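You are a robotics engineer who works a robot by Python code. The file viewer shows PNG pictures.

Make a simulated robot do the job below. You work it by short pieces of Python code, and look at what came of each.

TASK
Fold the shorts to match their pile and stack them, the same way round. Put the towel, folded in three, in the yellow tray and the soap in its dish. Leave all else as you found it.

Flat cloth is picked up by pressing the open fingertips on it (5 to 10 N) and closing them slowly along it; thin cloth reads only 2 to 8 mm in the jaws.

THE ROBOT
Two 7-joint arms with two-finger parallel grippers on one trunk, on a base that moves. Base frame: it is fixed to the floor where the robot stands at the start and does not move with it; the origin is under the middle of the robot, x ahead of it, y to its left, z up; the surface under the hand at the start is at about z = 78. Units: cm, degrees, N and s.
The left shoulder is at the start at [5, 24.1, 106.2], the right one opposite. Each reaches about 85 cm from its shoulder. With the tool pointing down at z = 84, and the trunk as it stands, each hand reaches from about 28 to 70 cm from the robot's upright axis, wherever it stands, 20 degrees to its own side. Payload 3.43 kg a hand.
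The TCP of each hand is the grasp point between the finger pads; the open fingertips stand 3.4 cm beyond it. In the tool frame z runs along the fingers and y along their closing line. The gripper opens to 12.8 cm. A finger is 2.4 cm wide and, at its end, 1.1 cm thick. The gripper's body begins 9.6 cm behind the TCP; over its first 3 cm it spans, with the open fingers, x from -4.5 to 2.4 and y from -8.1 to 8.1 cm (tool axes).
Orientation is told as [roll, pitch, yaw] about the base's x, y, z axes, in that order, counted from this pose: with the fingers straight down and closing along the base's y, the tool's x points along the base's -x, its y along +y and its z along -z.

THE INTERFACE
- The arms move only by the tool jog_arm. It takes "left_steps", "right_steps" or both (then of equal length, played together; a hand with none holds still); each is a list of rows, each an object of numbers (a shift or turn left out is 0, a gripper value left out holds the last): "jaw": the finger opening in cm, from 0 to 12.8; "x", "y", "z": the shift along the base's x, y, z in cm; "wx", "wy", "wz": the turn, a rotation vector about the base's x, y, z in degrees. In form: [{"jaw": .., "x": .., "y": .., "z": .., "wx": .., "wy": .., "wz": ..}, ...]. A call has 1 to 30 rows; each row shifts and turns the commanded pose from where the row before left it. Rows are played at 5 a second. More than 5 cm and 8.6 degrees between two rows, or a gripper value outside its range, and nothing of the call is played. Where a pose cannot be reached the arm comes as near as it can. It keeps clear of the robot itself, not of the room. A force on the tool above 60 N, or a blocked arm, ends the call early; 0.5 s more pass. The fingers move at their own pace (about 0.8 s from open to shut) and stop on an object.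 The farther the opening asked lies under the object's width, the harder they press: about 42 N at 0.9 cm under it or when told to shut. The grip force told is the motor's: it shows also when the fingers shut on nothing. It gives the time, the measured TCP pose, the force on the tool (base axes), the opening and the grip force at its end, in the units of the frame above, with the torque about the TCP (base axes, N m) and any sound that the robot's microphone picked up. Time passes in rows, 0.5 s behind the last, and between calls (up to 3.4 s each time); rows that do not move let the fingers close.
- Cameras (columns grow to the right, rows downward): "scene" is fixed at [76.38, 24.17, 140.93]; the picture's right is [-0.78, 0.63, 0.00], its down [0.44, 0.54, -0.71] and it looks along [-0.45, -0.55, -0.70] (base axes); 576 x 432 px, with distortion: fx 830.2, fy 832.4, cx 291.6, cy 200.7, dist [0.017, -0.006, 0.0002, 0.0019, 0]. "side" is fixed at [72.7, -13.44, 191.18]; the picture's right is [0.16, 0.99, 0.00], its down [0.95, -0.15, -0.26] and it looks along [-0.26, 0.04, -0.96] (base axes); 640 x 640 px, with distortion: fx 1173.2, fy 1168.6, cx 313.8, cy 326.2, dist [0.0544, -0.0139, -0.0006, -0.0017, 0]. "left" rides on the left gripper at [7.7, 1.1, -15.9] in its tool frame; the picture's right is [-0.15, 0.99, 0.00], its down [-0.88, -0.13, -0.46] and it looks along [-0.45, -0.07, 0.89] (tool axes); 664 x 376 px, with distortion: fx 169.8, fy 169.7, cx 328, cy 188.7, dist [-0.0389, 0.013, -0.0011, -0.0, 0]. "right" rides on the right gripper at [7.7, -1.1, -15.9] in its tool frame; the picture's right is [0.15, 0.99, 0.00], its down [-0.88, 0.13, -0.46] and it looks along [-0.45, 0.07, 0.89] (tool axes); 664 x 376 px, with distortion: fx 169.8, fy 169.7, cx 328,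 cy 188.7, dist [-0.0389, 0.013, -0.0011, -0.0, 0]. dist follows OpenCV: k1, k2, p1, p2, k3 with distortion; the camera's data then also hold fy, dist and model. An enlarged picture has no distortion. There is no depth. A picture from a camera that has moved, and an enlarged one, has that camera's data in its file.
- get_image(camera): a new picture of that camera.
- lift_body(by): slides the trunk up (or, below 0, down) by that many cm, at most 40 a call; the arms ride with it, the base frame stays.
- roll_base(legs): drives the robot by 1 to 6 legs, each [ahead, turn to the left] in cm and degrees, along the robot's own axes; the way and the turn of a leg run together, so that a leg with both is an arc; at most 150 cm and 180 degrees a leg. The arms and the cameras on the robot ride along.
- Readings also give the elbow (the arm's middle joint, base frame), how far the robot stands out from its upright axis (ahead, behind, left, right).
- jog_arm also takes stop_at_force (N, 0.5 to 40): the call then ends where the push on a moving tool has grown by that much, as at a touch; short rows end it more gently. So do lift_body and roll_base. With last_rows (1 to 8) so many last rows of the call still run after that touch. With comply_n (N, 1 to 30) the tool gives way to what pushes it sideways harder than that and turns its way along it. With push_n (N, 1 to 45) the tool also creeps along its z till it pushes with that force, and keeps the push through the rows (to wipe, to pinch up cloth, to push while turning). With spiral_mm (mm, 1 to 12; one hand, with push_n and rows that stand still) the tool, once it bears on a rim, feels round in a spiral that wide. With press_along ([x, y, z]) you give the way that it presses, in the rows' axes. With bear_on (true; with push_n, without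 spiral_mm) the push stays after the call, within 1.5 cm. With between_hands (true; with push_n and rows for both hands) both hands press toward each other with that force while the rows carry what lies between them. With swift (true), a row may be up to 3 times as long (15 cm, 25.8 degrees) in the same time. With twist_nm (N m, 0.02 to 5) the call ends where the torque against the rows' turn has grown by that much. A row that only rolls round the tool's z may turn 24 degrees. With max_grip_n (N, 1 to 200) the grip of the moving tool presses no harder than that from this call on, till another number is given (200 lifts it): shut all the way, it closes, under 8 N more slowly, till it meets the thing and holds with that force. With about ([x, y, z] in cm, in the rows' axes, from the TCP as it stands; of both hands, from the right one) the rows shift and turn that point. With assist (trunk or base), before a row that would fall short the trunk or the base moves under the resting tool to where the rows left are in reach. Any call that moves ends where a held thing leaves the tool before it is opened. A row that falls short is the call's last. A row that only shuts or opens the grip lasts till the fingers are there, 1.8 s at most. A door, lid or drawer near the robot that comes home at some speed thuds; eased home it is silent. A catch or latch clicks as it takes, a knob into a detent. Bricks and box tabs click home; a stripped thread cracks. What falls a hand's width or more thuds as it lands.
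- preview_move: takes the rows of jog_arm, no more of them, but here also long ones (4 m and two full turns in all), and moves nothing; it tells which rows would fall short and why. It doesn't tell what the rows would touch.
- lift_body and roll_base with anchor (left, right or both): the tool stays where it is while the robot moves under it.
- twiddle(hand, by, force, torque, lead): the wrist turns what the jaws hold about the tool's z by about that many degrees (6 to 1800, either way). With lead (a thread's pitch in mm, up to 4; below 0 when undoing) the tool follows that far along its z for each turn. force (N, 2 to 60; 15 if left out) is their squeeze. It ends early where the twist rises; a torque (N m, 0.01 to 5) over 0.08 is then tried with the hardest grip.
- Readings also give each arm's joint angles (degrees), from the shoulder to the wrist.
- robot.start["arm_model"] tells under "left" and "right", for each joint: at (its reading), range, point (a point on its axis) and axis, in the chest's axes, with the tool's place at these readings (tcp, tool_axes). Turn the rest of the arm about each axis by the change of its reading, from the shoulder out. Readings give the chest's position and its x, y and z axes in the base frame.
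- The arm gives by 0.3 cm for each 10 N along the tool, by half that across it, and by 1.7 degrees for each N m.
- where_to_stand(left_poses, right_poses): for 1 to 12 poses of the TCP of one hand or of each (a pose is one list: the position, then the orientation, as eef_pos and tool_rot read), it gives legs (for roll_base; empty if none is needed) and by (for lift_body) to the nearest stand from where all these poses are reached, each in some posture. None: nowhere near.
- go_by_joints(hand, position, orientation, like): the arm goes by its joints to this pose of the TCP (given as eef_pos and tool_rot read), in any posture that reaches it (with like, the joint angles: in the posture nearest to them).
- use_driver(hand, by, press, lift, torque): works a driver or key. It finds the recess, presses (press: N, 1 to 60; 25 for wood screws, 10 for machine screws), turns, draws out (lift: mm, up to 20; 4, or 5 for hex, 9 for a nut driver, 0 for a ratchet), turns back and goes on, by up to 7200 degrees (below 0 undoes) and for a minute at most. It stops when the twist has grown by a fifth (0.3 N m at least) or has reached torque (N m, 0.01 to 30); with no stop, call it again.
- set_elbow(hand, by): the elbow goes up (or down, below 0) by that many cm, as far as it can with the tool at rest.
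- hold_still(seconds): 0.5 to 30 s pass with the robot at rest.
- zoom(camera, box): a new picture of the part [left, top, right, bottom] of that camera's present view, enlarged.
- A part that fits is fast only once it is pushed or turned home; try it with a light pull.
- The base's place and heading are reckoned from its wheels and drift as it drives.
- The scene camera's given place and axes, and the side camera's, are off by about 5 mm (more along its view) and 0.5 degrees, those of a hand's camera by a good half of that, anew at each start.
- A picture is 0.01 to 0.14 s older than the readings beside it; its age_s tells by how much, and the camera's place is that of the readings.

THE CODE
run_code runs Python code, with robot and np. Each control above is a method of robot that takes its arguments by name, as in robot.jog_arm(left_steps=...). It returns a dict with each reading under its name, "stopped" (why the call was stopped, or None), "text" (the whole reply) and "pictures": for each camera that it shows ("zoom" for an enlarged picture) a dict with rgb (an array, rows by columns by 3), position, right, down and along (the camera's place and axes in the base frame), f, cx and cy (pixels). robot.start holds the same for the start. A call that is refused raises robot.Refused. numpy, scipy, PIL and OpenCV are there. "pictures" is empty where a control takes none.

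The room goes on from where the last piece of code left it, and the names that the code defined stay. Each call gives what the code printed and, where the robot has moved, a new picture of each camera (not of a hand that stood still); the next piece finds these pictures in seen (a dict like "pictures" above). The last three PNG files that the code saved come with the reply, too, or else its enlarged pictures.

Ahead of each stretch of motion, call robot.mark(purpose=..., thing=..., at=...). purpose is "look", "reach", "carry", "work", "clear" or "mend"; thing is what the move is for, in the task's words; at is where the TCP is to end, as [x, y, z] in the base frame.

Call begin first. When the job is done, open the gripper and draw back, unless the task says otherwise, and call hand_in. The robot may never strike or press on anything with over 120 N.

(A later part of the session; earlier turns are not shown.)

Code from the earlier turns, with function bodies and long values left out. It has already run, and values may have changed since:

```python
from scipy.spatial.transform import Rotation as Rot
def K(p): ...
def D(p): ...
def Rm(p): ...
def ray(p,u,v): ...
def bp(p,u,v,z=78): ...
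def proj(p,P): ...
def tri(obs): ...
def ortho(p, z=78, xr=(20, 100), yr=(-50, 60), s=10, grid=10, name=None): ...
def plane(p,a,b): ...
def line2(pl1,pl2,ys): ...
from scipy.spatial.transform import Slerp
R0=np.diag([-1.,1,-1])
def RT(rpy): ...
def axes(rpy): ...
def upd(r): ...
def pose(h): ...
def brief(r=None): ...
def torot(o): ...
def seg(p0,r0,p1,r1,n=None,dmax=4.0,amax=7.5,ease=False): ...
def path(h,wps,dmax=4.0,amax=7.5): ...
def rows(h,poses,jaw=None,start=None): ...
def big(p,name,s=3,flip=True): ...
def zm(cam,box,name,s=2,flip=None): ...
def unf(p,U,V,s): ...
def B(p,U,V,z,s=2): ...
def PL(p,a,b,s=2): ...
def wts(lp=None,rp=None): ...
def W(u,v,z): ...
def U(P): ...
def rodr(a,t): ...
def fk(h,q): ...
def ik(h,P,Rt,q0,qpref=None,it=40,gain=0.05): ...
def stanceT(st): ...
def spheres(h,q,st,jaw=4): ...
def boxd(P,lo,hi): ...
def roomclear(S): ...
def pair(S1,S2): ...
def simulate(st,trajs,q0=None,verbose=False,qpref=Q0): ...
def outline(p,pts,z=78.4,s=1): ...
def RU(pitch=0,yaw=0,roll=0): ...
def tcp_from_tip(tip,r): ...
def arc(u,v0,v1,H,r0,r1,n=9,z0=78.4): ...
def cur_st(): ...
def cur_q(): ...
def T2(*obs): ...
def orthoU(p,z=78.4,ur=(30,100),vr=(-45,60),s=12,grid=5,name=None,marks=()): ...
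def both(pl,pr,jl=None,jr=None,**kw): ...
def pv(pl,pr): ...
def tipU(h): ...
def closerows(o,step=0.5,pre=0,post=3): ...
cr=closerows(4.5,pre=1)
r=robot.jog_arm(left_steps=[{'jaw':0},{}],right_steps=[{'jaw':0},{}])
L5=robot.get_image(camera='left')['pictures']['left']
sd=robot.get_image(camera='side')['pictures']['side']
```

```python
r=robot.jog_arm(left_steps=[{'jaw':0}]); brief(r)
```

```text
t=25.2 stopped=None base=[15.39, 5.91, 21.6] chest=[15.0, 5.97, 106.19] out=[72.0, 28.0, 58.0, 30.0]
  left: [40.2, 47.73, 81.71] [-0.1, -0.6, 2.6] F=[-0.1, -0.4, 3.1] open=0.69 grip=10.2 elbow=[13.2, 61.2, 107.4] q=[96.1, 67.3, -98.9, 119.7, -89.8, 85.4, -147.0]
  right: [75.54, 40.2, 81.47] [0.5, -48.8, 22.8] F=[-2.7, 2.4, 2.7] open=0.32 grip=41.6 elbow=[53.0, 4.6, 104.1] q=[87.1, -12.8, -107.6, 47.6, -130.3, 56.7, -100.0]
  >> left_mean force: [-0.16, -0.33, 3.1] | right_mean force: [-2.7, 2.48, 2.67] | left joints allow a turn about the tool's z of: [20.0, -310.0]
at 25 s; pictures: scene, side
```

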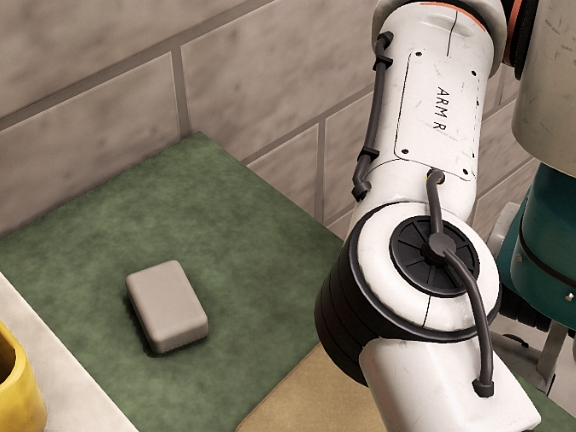

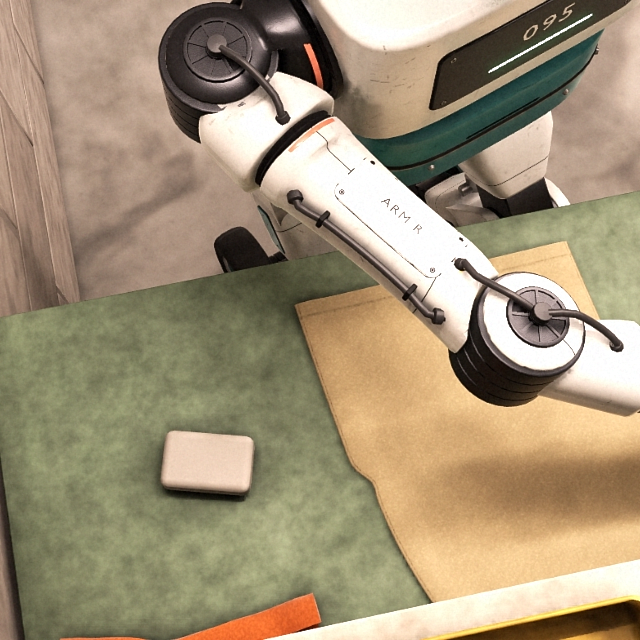

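```python
def farc(h,uv1,H,r1,n,z1,amax=np.pi,shape=1.0):
    p,r0=pose(h); t0=U(p+3.4*(r0.as_matrix()@R0)[:,2]); sl=Slerp([0,1],Rot.concatenate([r0,r1])); out=[]
    for a in np.linspace(0,amax,n+1)[1:]:
        s=(1-np.cos(a))/2; r=sl(s)
        tip=W(t0[0]+(uv1[0]-t0[0])*s,t0[1]+(uv1[1]-t0[1])*s,t0[2]+(z1-t0[2])*s+H*np.sin(a)**shape)
        out.append((tcp_from_tip(tip,r),r))
    return out
# centre line is now at v=19.9; mirror images of the two grips
FL=farc('left',(42.9,-7.0),20,RU(0,0,-22),26,79.6); FR=farc('right',(80.0,1.9),12.5,RU(-50,-3),26,80.6)
print(pv(FL,FR)); print(simulate(cur_st(),{'left':FL,'right':FR},q0=cur_q(),qpref=None)[0])
```

```text
every row is in reach
{'lerr': 0.0, 'lshelf': 20.9, 'lwall': 35.7, 'lq4': 105.2, 'llim': 11.7, 'rerr': 0.0, 'rshelf': 4.4, 'rwall': 13.6, 'rq4': 49.6, 'rlim': 10.6, 'pair': 5.1}
at 25 s; pictures: scene, side
```

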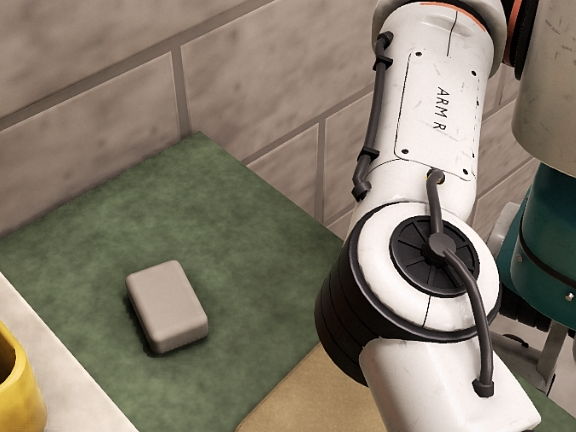

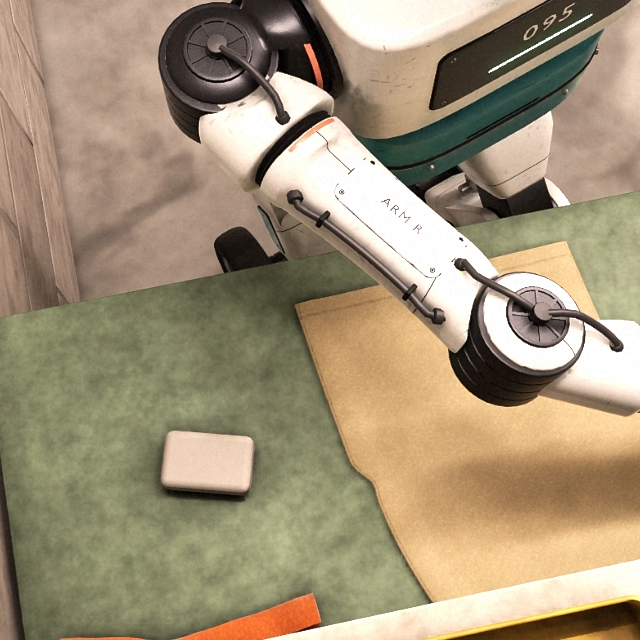

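```python
FL=farc('left',(42.9,-5.4),19,RU(0,0,-22),26,79.8); FR=farc('right',(80.0,2.8),12.5,RU(-50,-3),26,80.8)
robot.mark(purpose='work',thing='shorts, fold left half onto right',at=list(FL[-1][0]))
r=both(FL[:12],FR[:12]); brief(r)
big(robot.get_image(camera='left')['pictures']['left'],'a.png',2); big(robot.get_image(camera='right')['pictures']['right'],'b.png',2)
```

```text
t=28.2 stopped=None base=[15.39, 5.91, 21.6] chest=[15.05, 6.01, 106.19] out=[68.0, 28.0, 47.0, 36.0]
  left: [41.44, 25.87, 101.11] [-9.6, -0.2, 2.9] F=[0.4, 0.9, -0.6] open=0.68 grip=9.8 elbow=[25.8, 54.8, 117.9] q=[116.2, 37.3, -82.5, 116.6, -56.4, 91.8, -115.0]
  right: [76.26, 25.5, 94.4] [0.2, -48.9, 12.9] F=[-3.4, -0.6, 1.0] open=0.32 grip=41.9 elbow=[58.2, -8.4, 113.7] q=[105.0, 13.3, -103.0, 86.5, -124.3, 76.4, -90.7]
  >> left joints allow a turn about the tool's z of: [70.0, -330.0] | right joints allow a turn about the tool's z of: [290.0, -90.0]
at 30 s; pictures: scene, right, left, side, a.png, b.png
```

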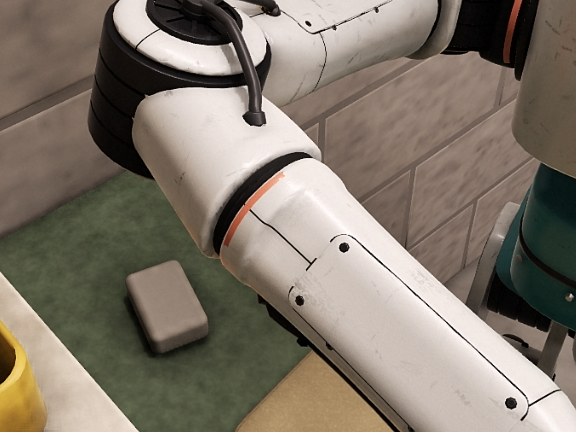

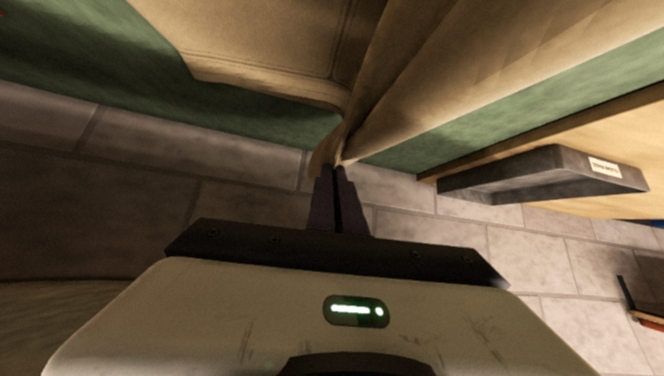

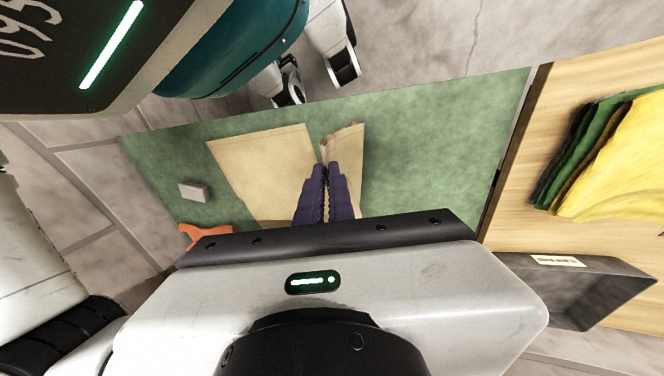

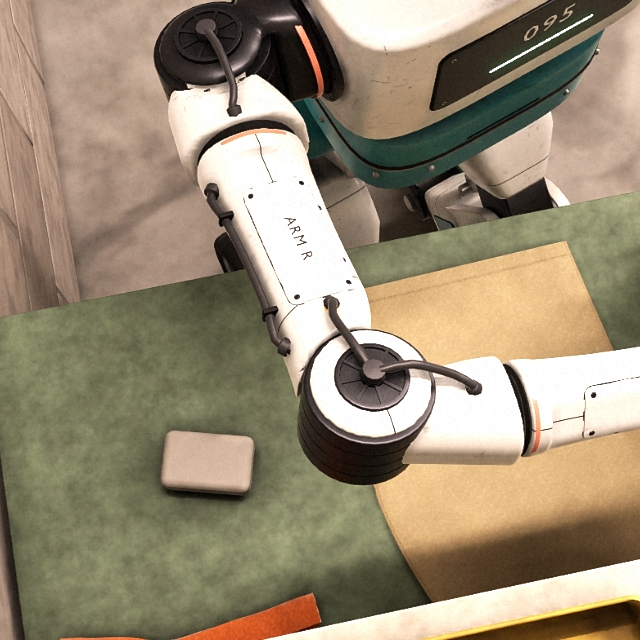

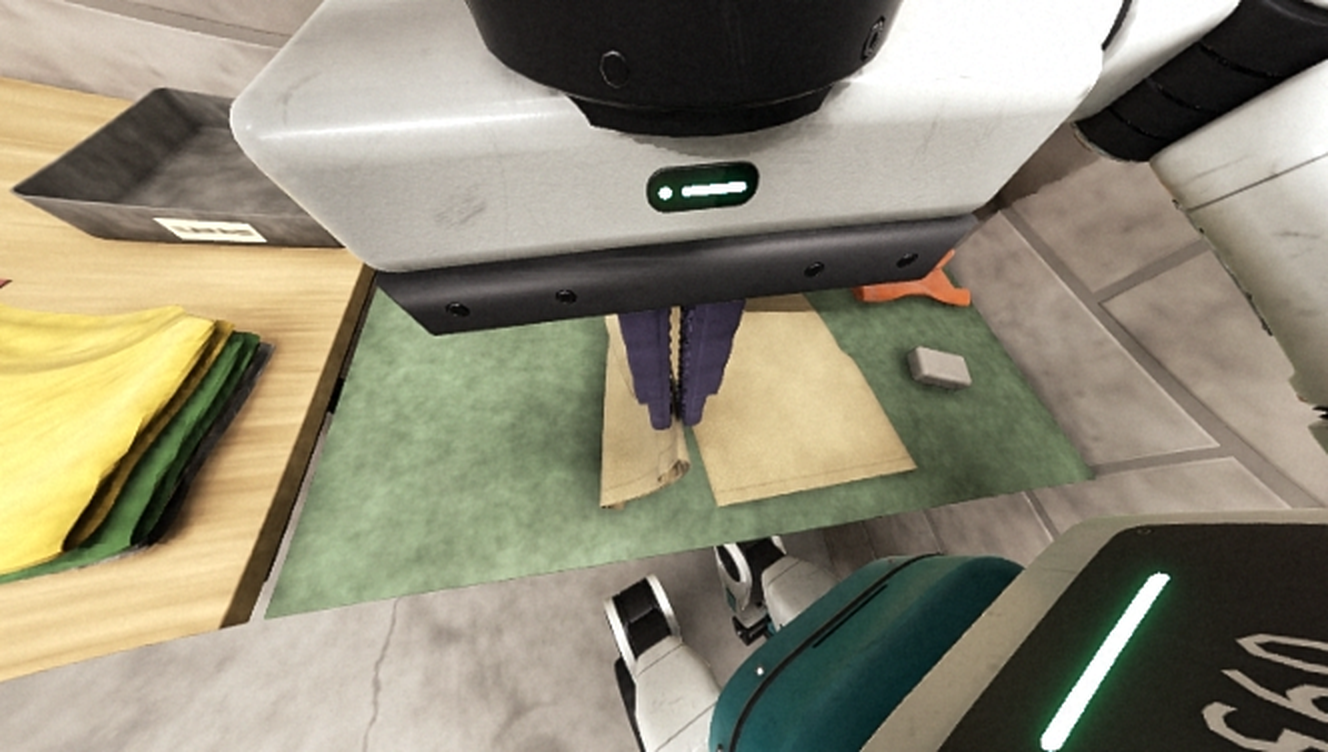

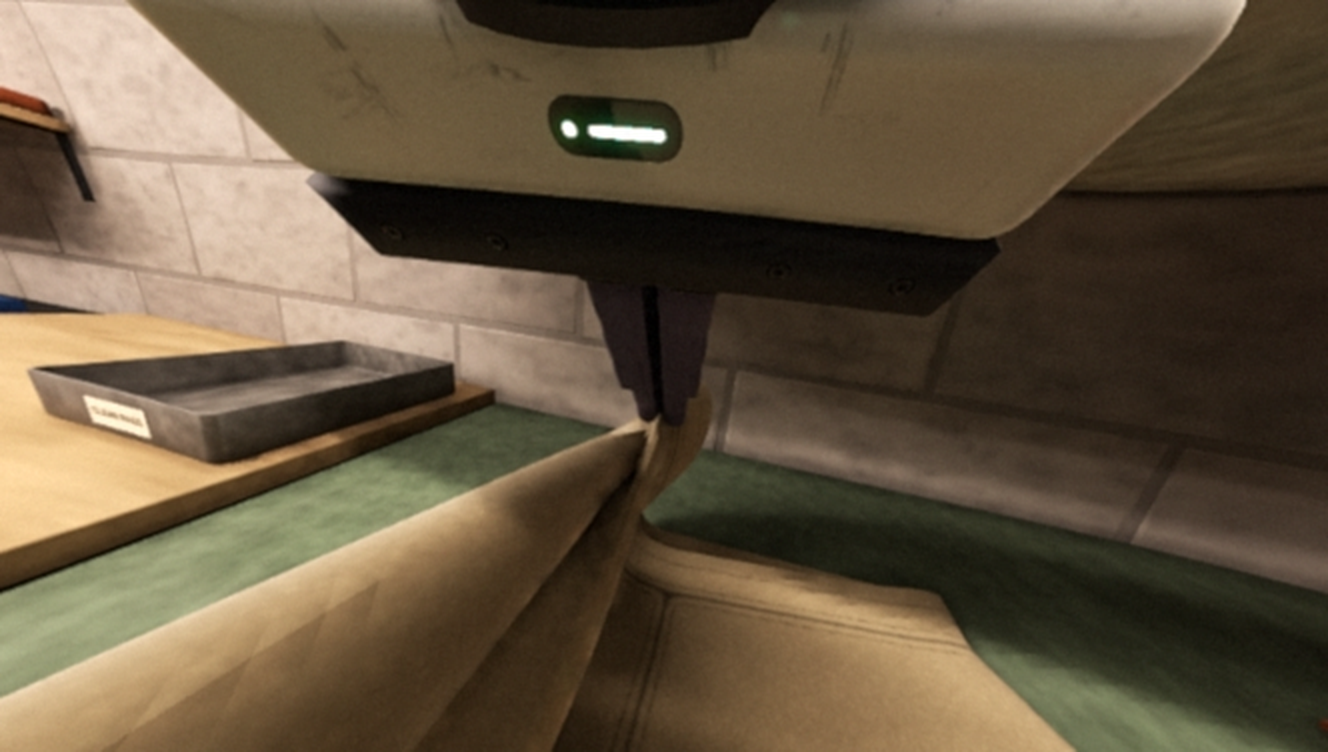

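```python
r=both(FL[12:23],FR[12:23]); brief(r)
print(tipU('left'),tipU('right'))
big(robot.get_image(camera='left')['pictures']['left'],'a.png',2); big(robot.get_image(camera='right')['pictures']['right'],'b.png',2)
```

```text
t=32.2 stopped=None base=[15.39, 5.91, 21.6] chest=[15.04, 6.02, 106.24] out=[62.0, 28.0, 29.0, 48.0]
  left: [43.01, -0.34, 89.63] [-21.5, 0.0, 2.7] F=[2.3, 1.9, 3.1] open=0.65 grip=8.7 elbow=[39.2, 37.8, 116.2] q=[109.1, -2.9, -93.6, 108.0, -72.8, 58.5, -90.4]
  right: [77.09, 7.83, 87.32] [-0.2, -49.9, 0.6] F=[-4.2, -0.6, 1.7] open=0.32 grip=42.1 elbow=[58.6, -21.2, 110.9] q=[102.1, 37.3, -111.6, 111.0, -136.4, 81.5, -75.6]
  >> left joints allow a turn about the tool's z of: [80.0, -270.0] | right joints allow a turn about the tool's z of: [280.0, -110.0]
[42.94 -3.69 86.47] [79.98  3.94 85.13]
at 33 s; pictures: scene, right, left, side, a.png, b.png
```

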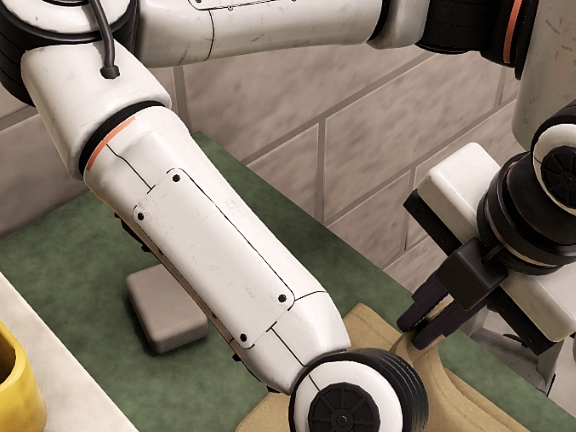

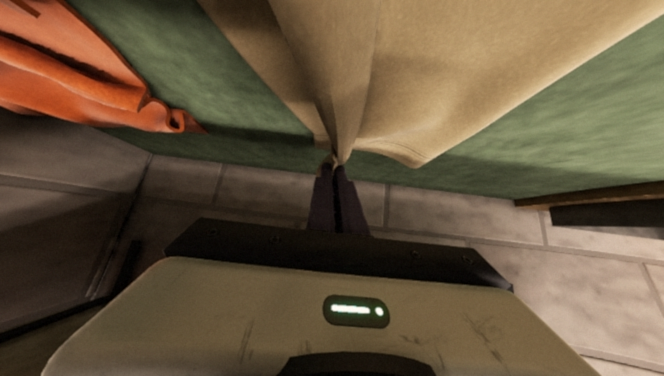

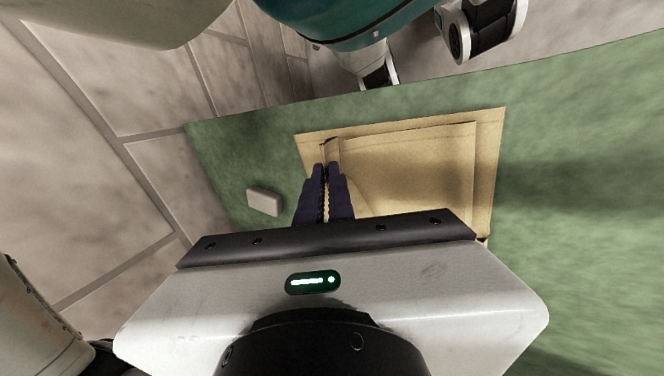

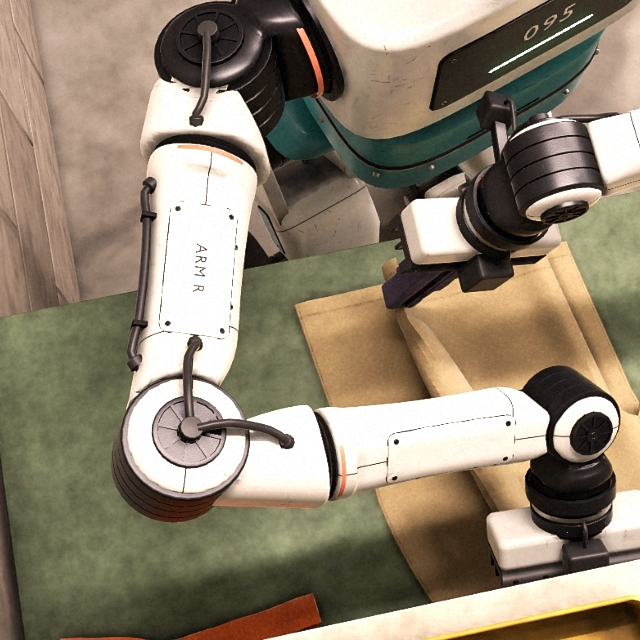

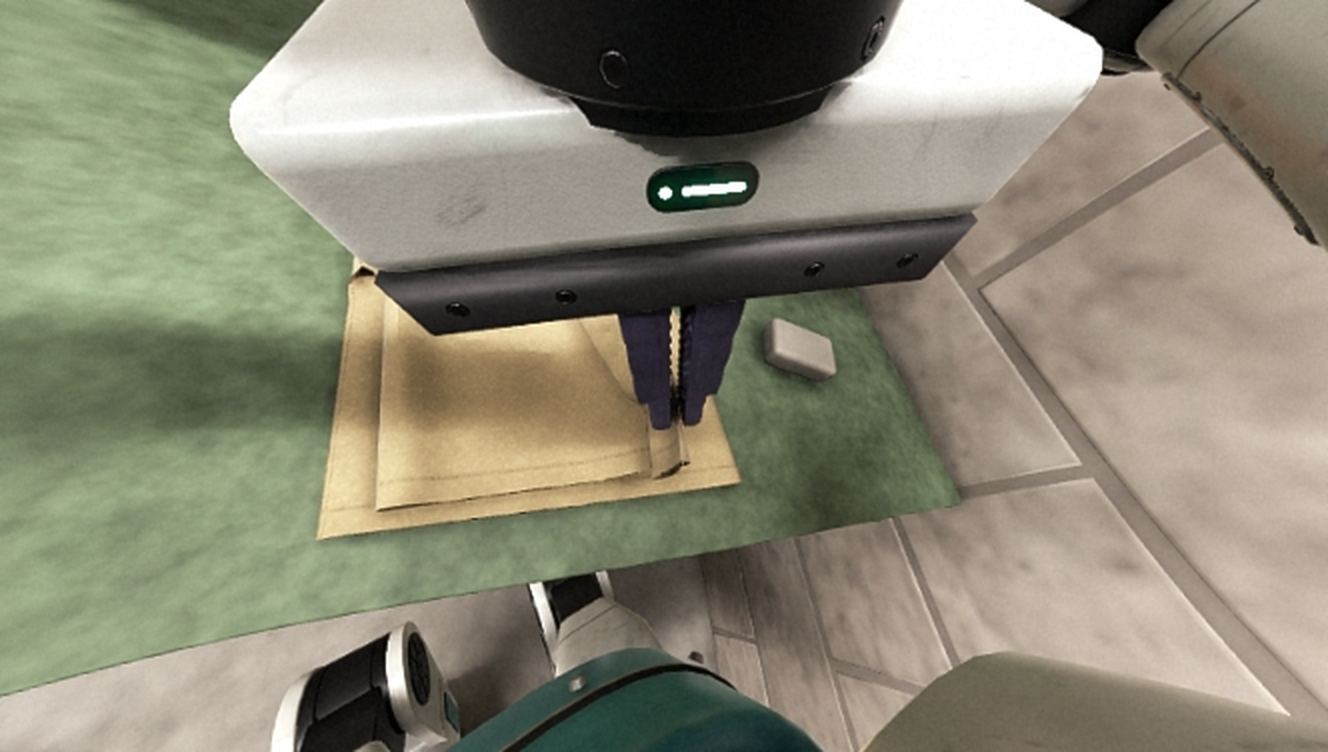

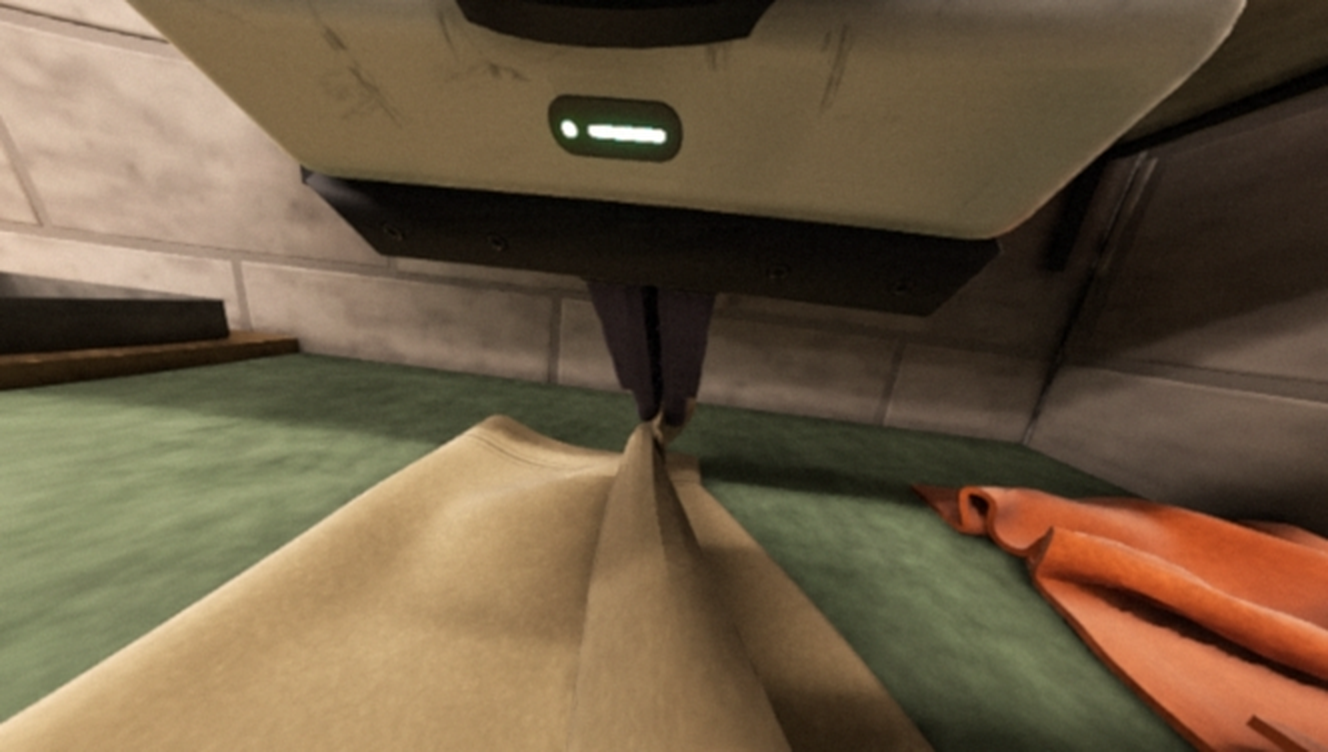

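```python
L6=robot.get_image(camera='left')['pictures']['left']; R6=robot.get_image(camera='right')['pictures']['right']; sd=robot.get_image(camera='side')['pictures']['side']
Zl=robot.zoom(camera='left',box=[270,80,530,250])['pictures']['zoom']
orthoU(Zl,z=78.6,ur=(32,62),vr=(-18,28),s=28,name='a.png'); orthoU(R6,z=78.7,ur=(60,95),vr=(-18,28),s=28,name='b.png'); orthoU(sd,z=78.5,ur=(32,72),vr=(-18,28),s=24,name='c.png');
```

```text
at 33 s; pictures: a.png, b.png, c.png
```

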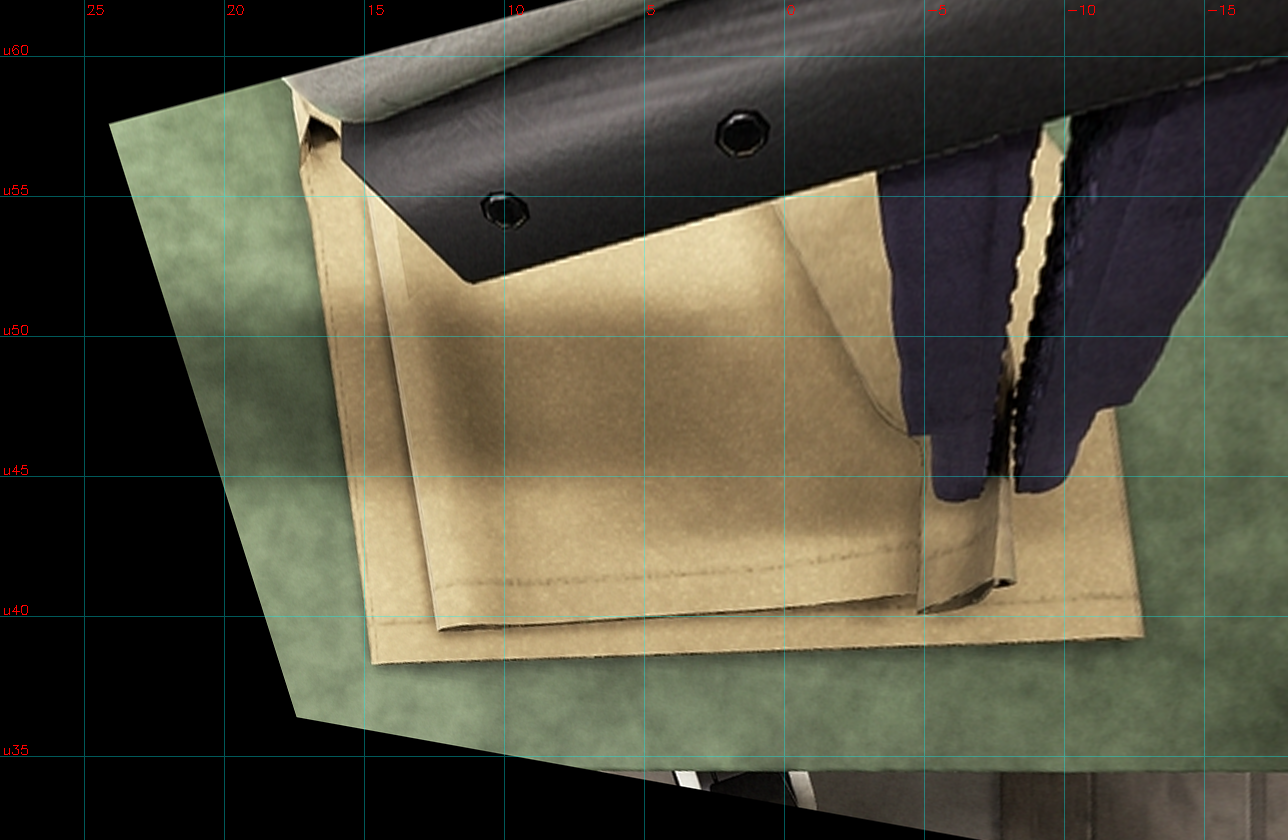

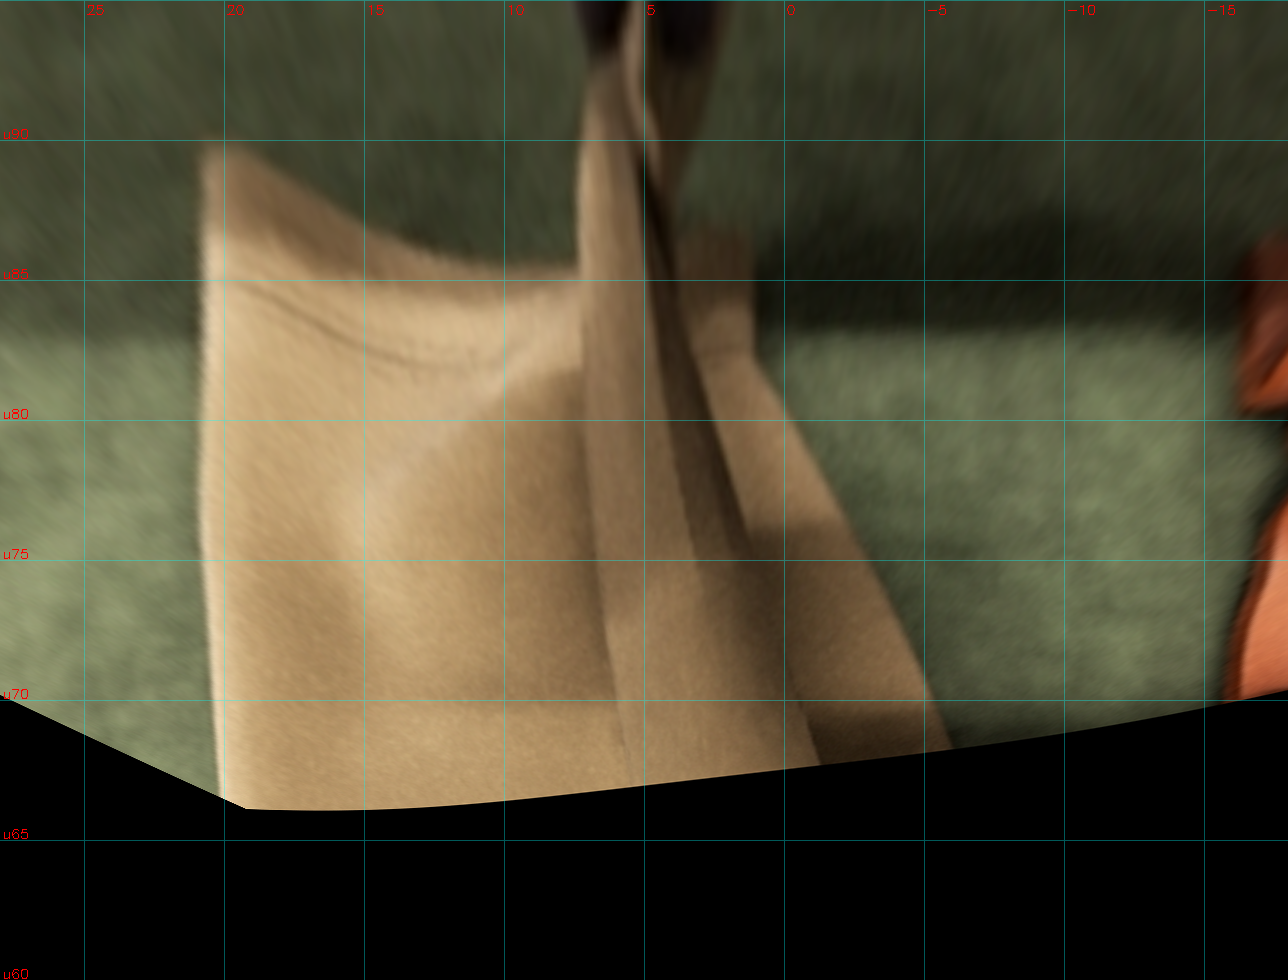

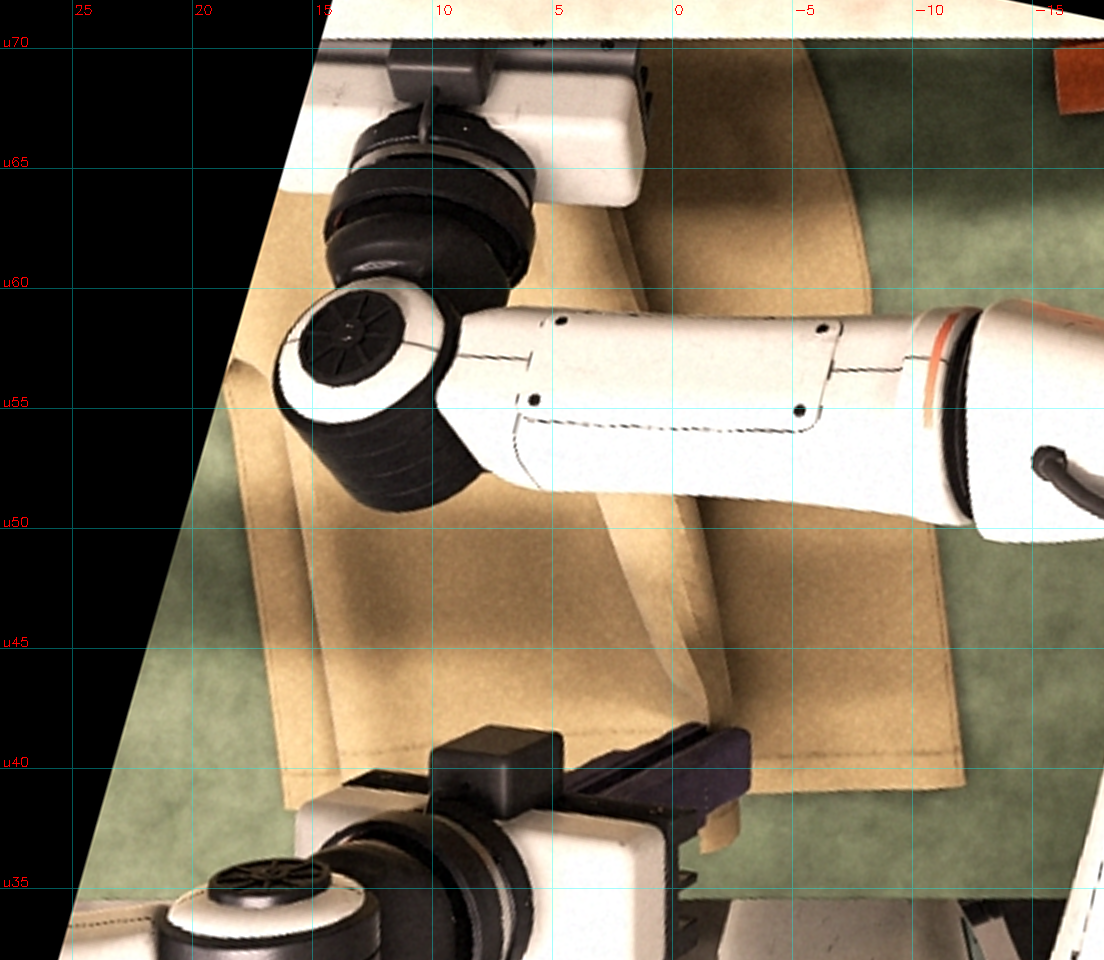

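```python
rl=RU(0,0,-10); rr=RU(-50,-3,8)
pl=path('left',[(tcp_from_tip(W(42.4,-6.6,80.4),rl),rl,5)]); pr=path('right',[(tcp_from_tip(W(79.7,2.2,81.3),rr),rr,5)])
print(pv(pl,pr))
r=both(pl,pr); brief(r)
robot.mark(purpose='clear',thing='shorts',at=list(tcp_from_tip(W(43,-1,91),rl)))
rl2=RU(0,0,-15); rr2=RU(-45,-3,0)
p0l=pose('left'); p0r=pose('right')
pl=[p0l]*3+path('left',[(tcp_from_tip(W(42.6,-6.4,85),rl),rl,2),(tcp_from_tip(W(44,0,91),rl2),rl2,3)])
pr=[p0r]*3+path('right',[(tcp_from_tip(W(78.5,2,85.5),rr),rr,2),(tcp_from_tip(W(73,0,89),rr2),rr2,3)])
print(pv(pl,pr))
r=both(pl,pr,jl=6,jr=6); brief(r)
big(robot.get_image(camera='left')['pictures']['left'],'a.png',2); big(robot.get_image(camera='right')['pictures']['right'],'b.png',2)
```

```text
left hand would fall short: row 4, 5 (row 4: the arm would meet the robot's body; short by 1.4 cm and 2.0 degrees; no clear posture reaches the last pose from here; it does with the base -10.0 cm ahead and 0.0 to the left; it does with the tool turned by [-15.0, -1.0, 0.0] degrees about the base axes; with assist the robot looks for a place from which the rows are in reach)
t=34.2 stopped=None base=[15.39, 5.91, 21.6] chest=[15.04, 6.01, 106.24] out=[61.0, 28.0, 30.0, 51.0]
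  left: [42.79, -2.4, 86.22] [-14.9, -0.2, 2.8] F=[1.6, 2.3, 2.8] open=0.65 grip=8.8 elbow=[40.1, 32.8, 116.0] q=[109.4, -12.3, -97.0, 102.1, -74.1, 60.6, -87.6]
  right: [76.95, 6.08, 84.31] [6.0, -50.2, -0.1] F=[-4.0, -0.2, 0.9] open=0.32 grip=42.2 elbow=[57.8, -24.8, 109.1] q=[98.9, 44.4, -114.0, 115.4, -144.8, 73.8, -73.8]
  >> left hand out of reach, approached as far as the arm can: row 4 (row 4: the arm would meet the robot's body; short by 1.4 cm and 2.0 degrees) | left joints allow a turn about the tool's z of: [80.0, 0.0] | right joints allow a turn about the tool's z of: [280.0, -120.0]
left hand would fall short: row 4, 5 (row 4: the arm would meet the robot's body; short by 1.2 cm and 2.0 degrees; another posture of the arm reaches the last pose; with assist the robot looks for a place from which the rows are in reach)
t=37.1 stopped=None base=[15.39, 5.91, 21.6] chest=[15.05, 6.01, 106.24] out=[61.0, 28.0, 30.0, 52.0]
  left: [42.78, -2.47, 86.2] [-14.7, -0.1, 2.5] F=[-0.7, 0.9, 2.4] open=5.98 grip=0.0 elbow=[40.1, 32.7, 115.9] q=[109.4, -12.5, -97.0, 101.7, -73.9, 61.0, -88.1]
  right: [76.41, 5.71, 86.02] [7.4, -50.2, -0.5] F=[-1.1, -0.8, -0.1] open=6.03 grip=0.0 elbow=[57.3, -25.9, 109.7] q=[100.7, 46.6, -113.0, 118.0, -143.5, 73.9, -75.1]
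  >> left hand out of reach, approached as far as the arm can: row 4 (row 4: the arm would meet the robot's body; short by 1.2 cm and 2.0 degrees) | left joints allow a turn about the tool's z of: [80.0, 0.0] | right joints allow a turn about the tool's z of: [280.0, -120.0]
at 37 s; pictures: scene, right, left, side, a.png, b.png
```

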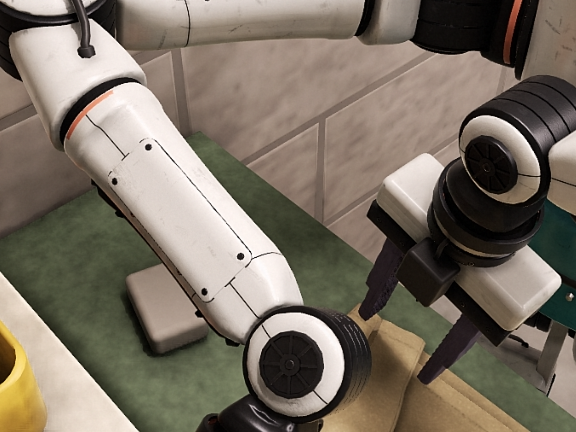

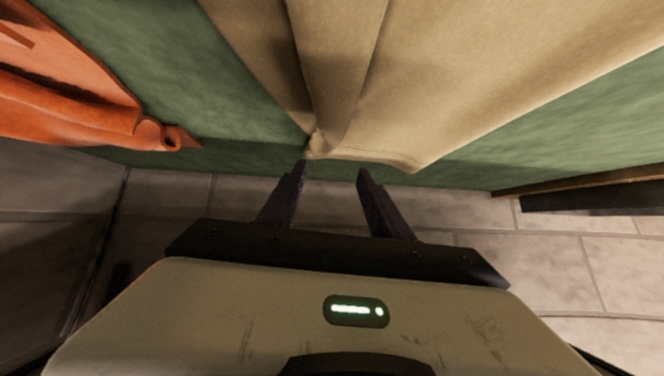

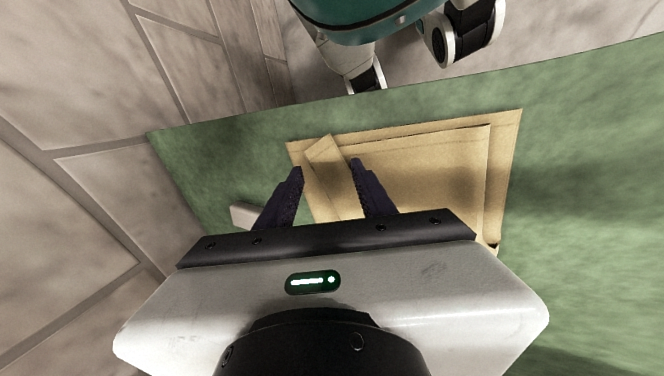

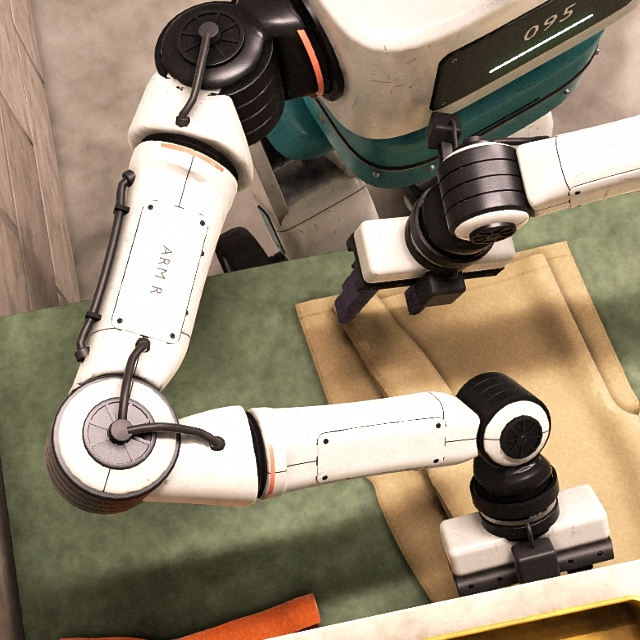

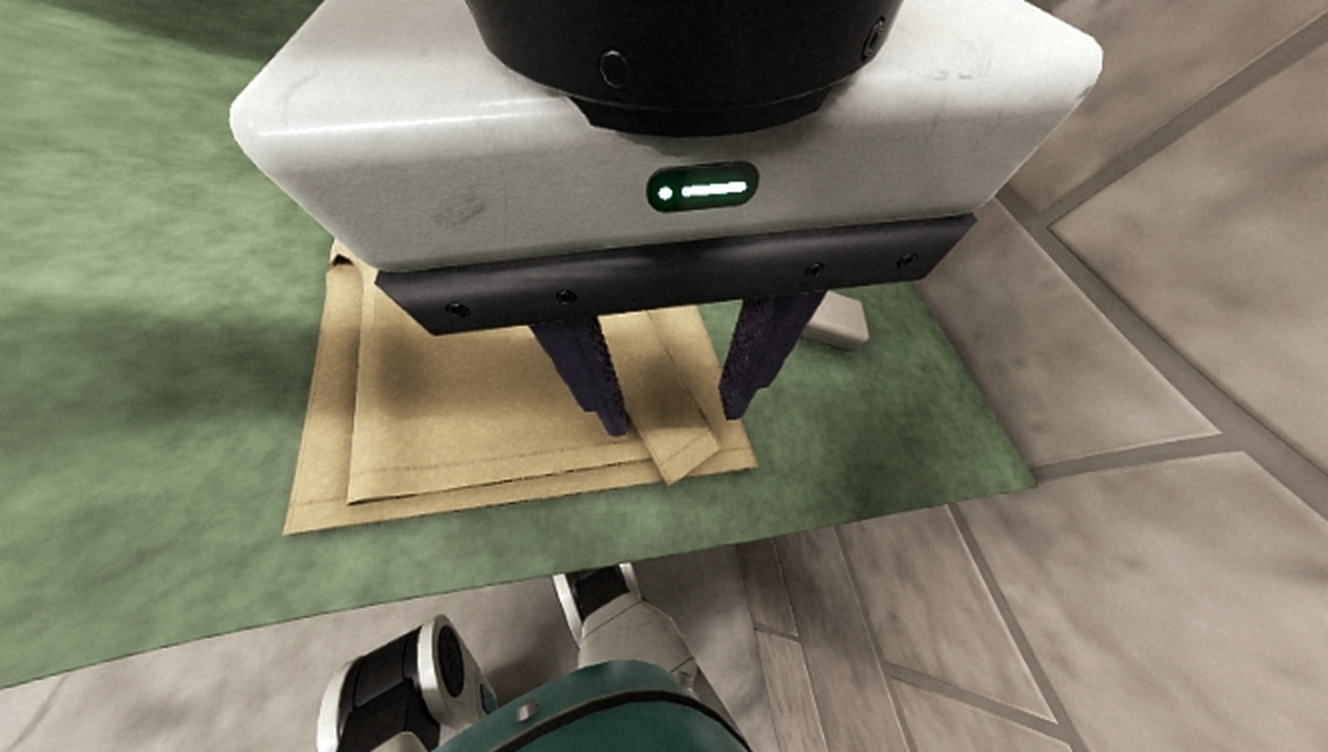

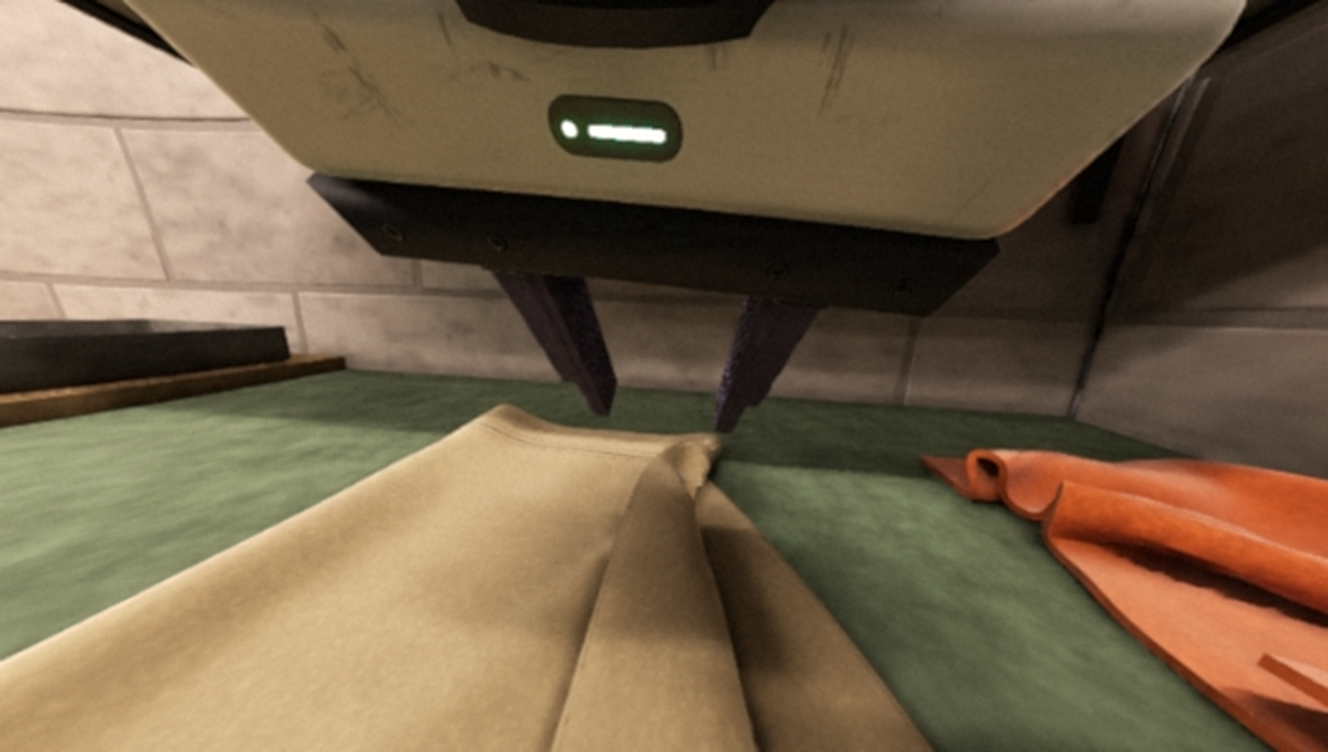

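```python
brief()
L7=robot.get_image(camera='left')['pictures']['left']; R7=robot.get_image(camera='right')['pictures']['right']; sd=robot.get_image(camera='side')['pictures']['side']
print(L7['position'],R7['position'])
orthoU(R7,z=79.3,ur=(60,95),vr=(-18,28),s=26,name='a.png'); orthoU(sd,z=79.0,ur=(32,72),vr=(-18,28),s=24,name='b.png')
Zr=zm('right',[270,60,440,190],'c.png')
```

```text
t=37.1 stopped=None base=[15.39, 5.91, 21.6] chest=[15.05, 6.01, 106.24] out=[61.0, 28.0, 30.0, 52.0]
  left: [42.78, -2.47, 86.2] [-14.7, -0.1, 2.5] F=[-0.7, 0.9, 2.4] open=5.98 grip=0.0 elbow=[40.1, 32.7, 115.9] q=[109.4, -12.5, -97.0, 101.7, -73.9, 61.0, -88.1]
  right: [76.41, 5.71, 86.02] [7.4, -50.2, -0.5] F=[-1.1, -0.8, -0.1] open=6.03 grip=0.0 elbow=[57.3, -25.9, 109.7] q=[100.7, 46.6, -113.0, 118.0, -143.5, 73.9, -75.1]
[ 34.86   2.34 101.33] [59.45  2.69 90.11]
at 37 s; pictures: a.png, b.png, c.png
```

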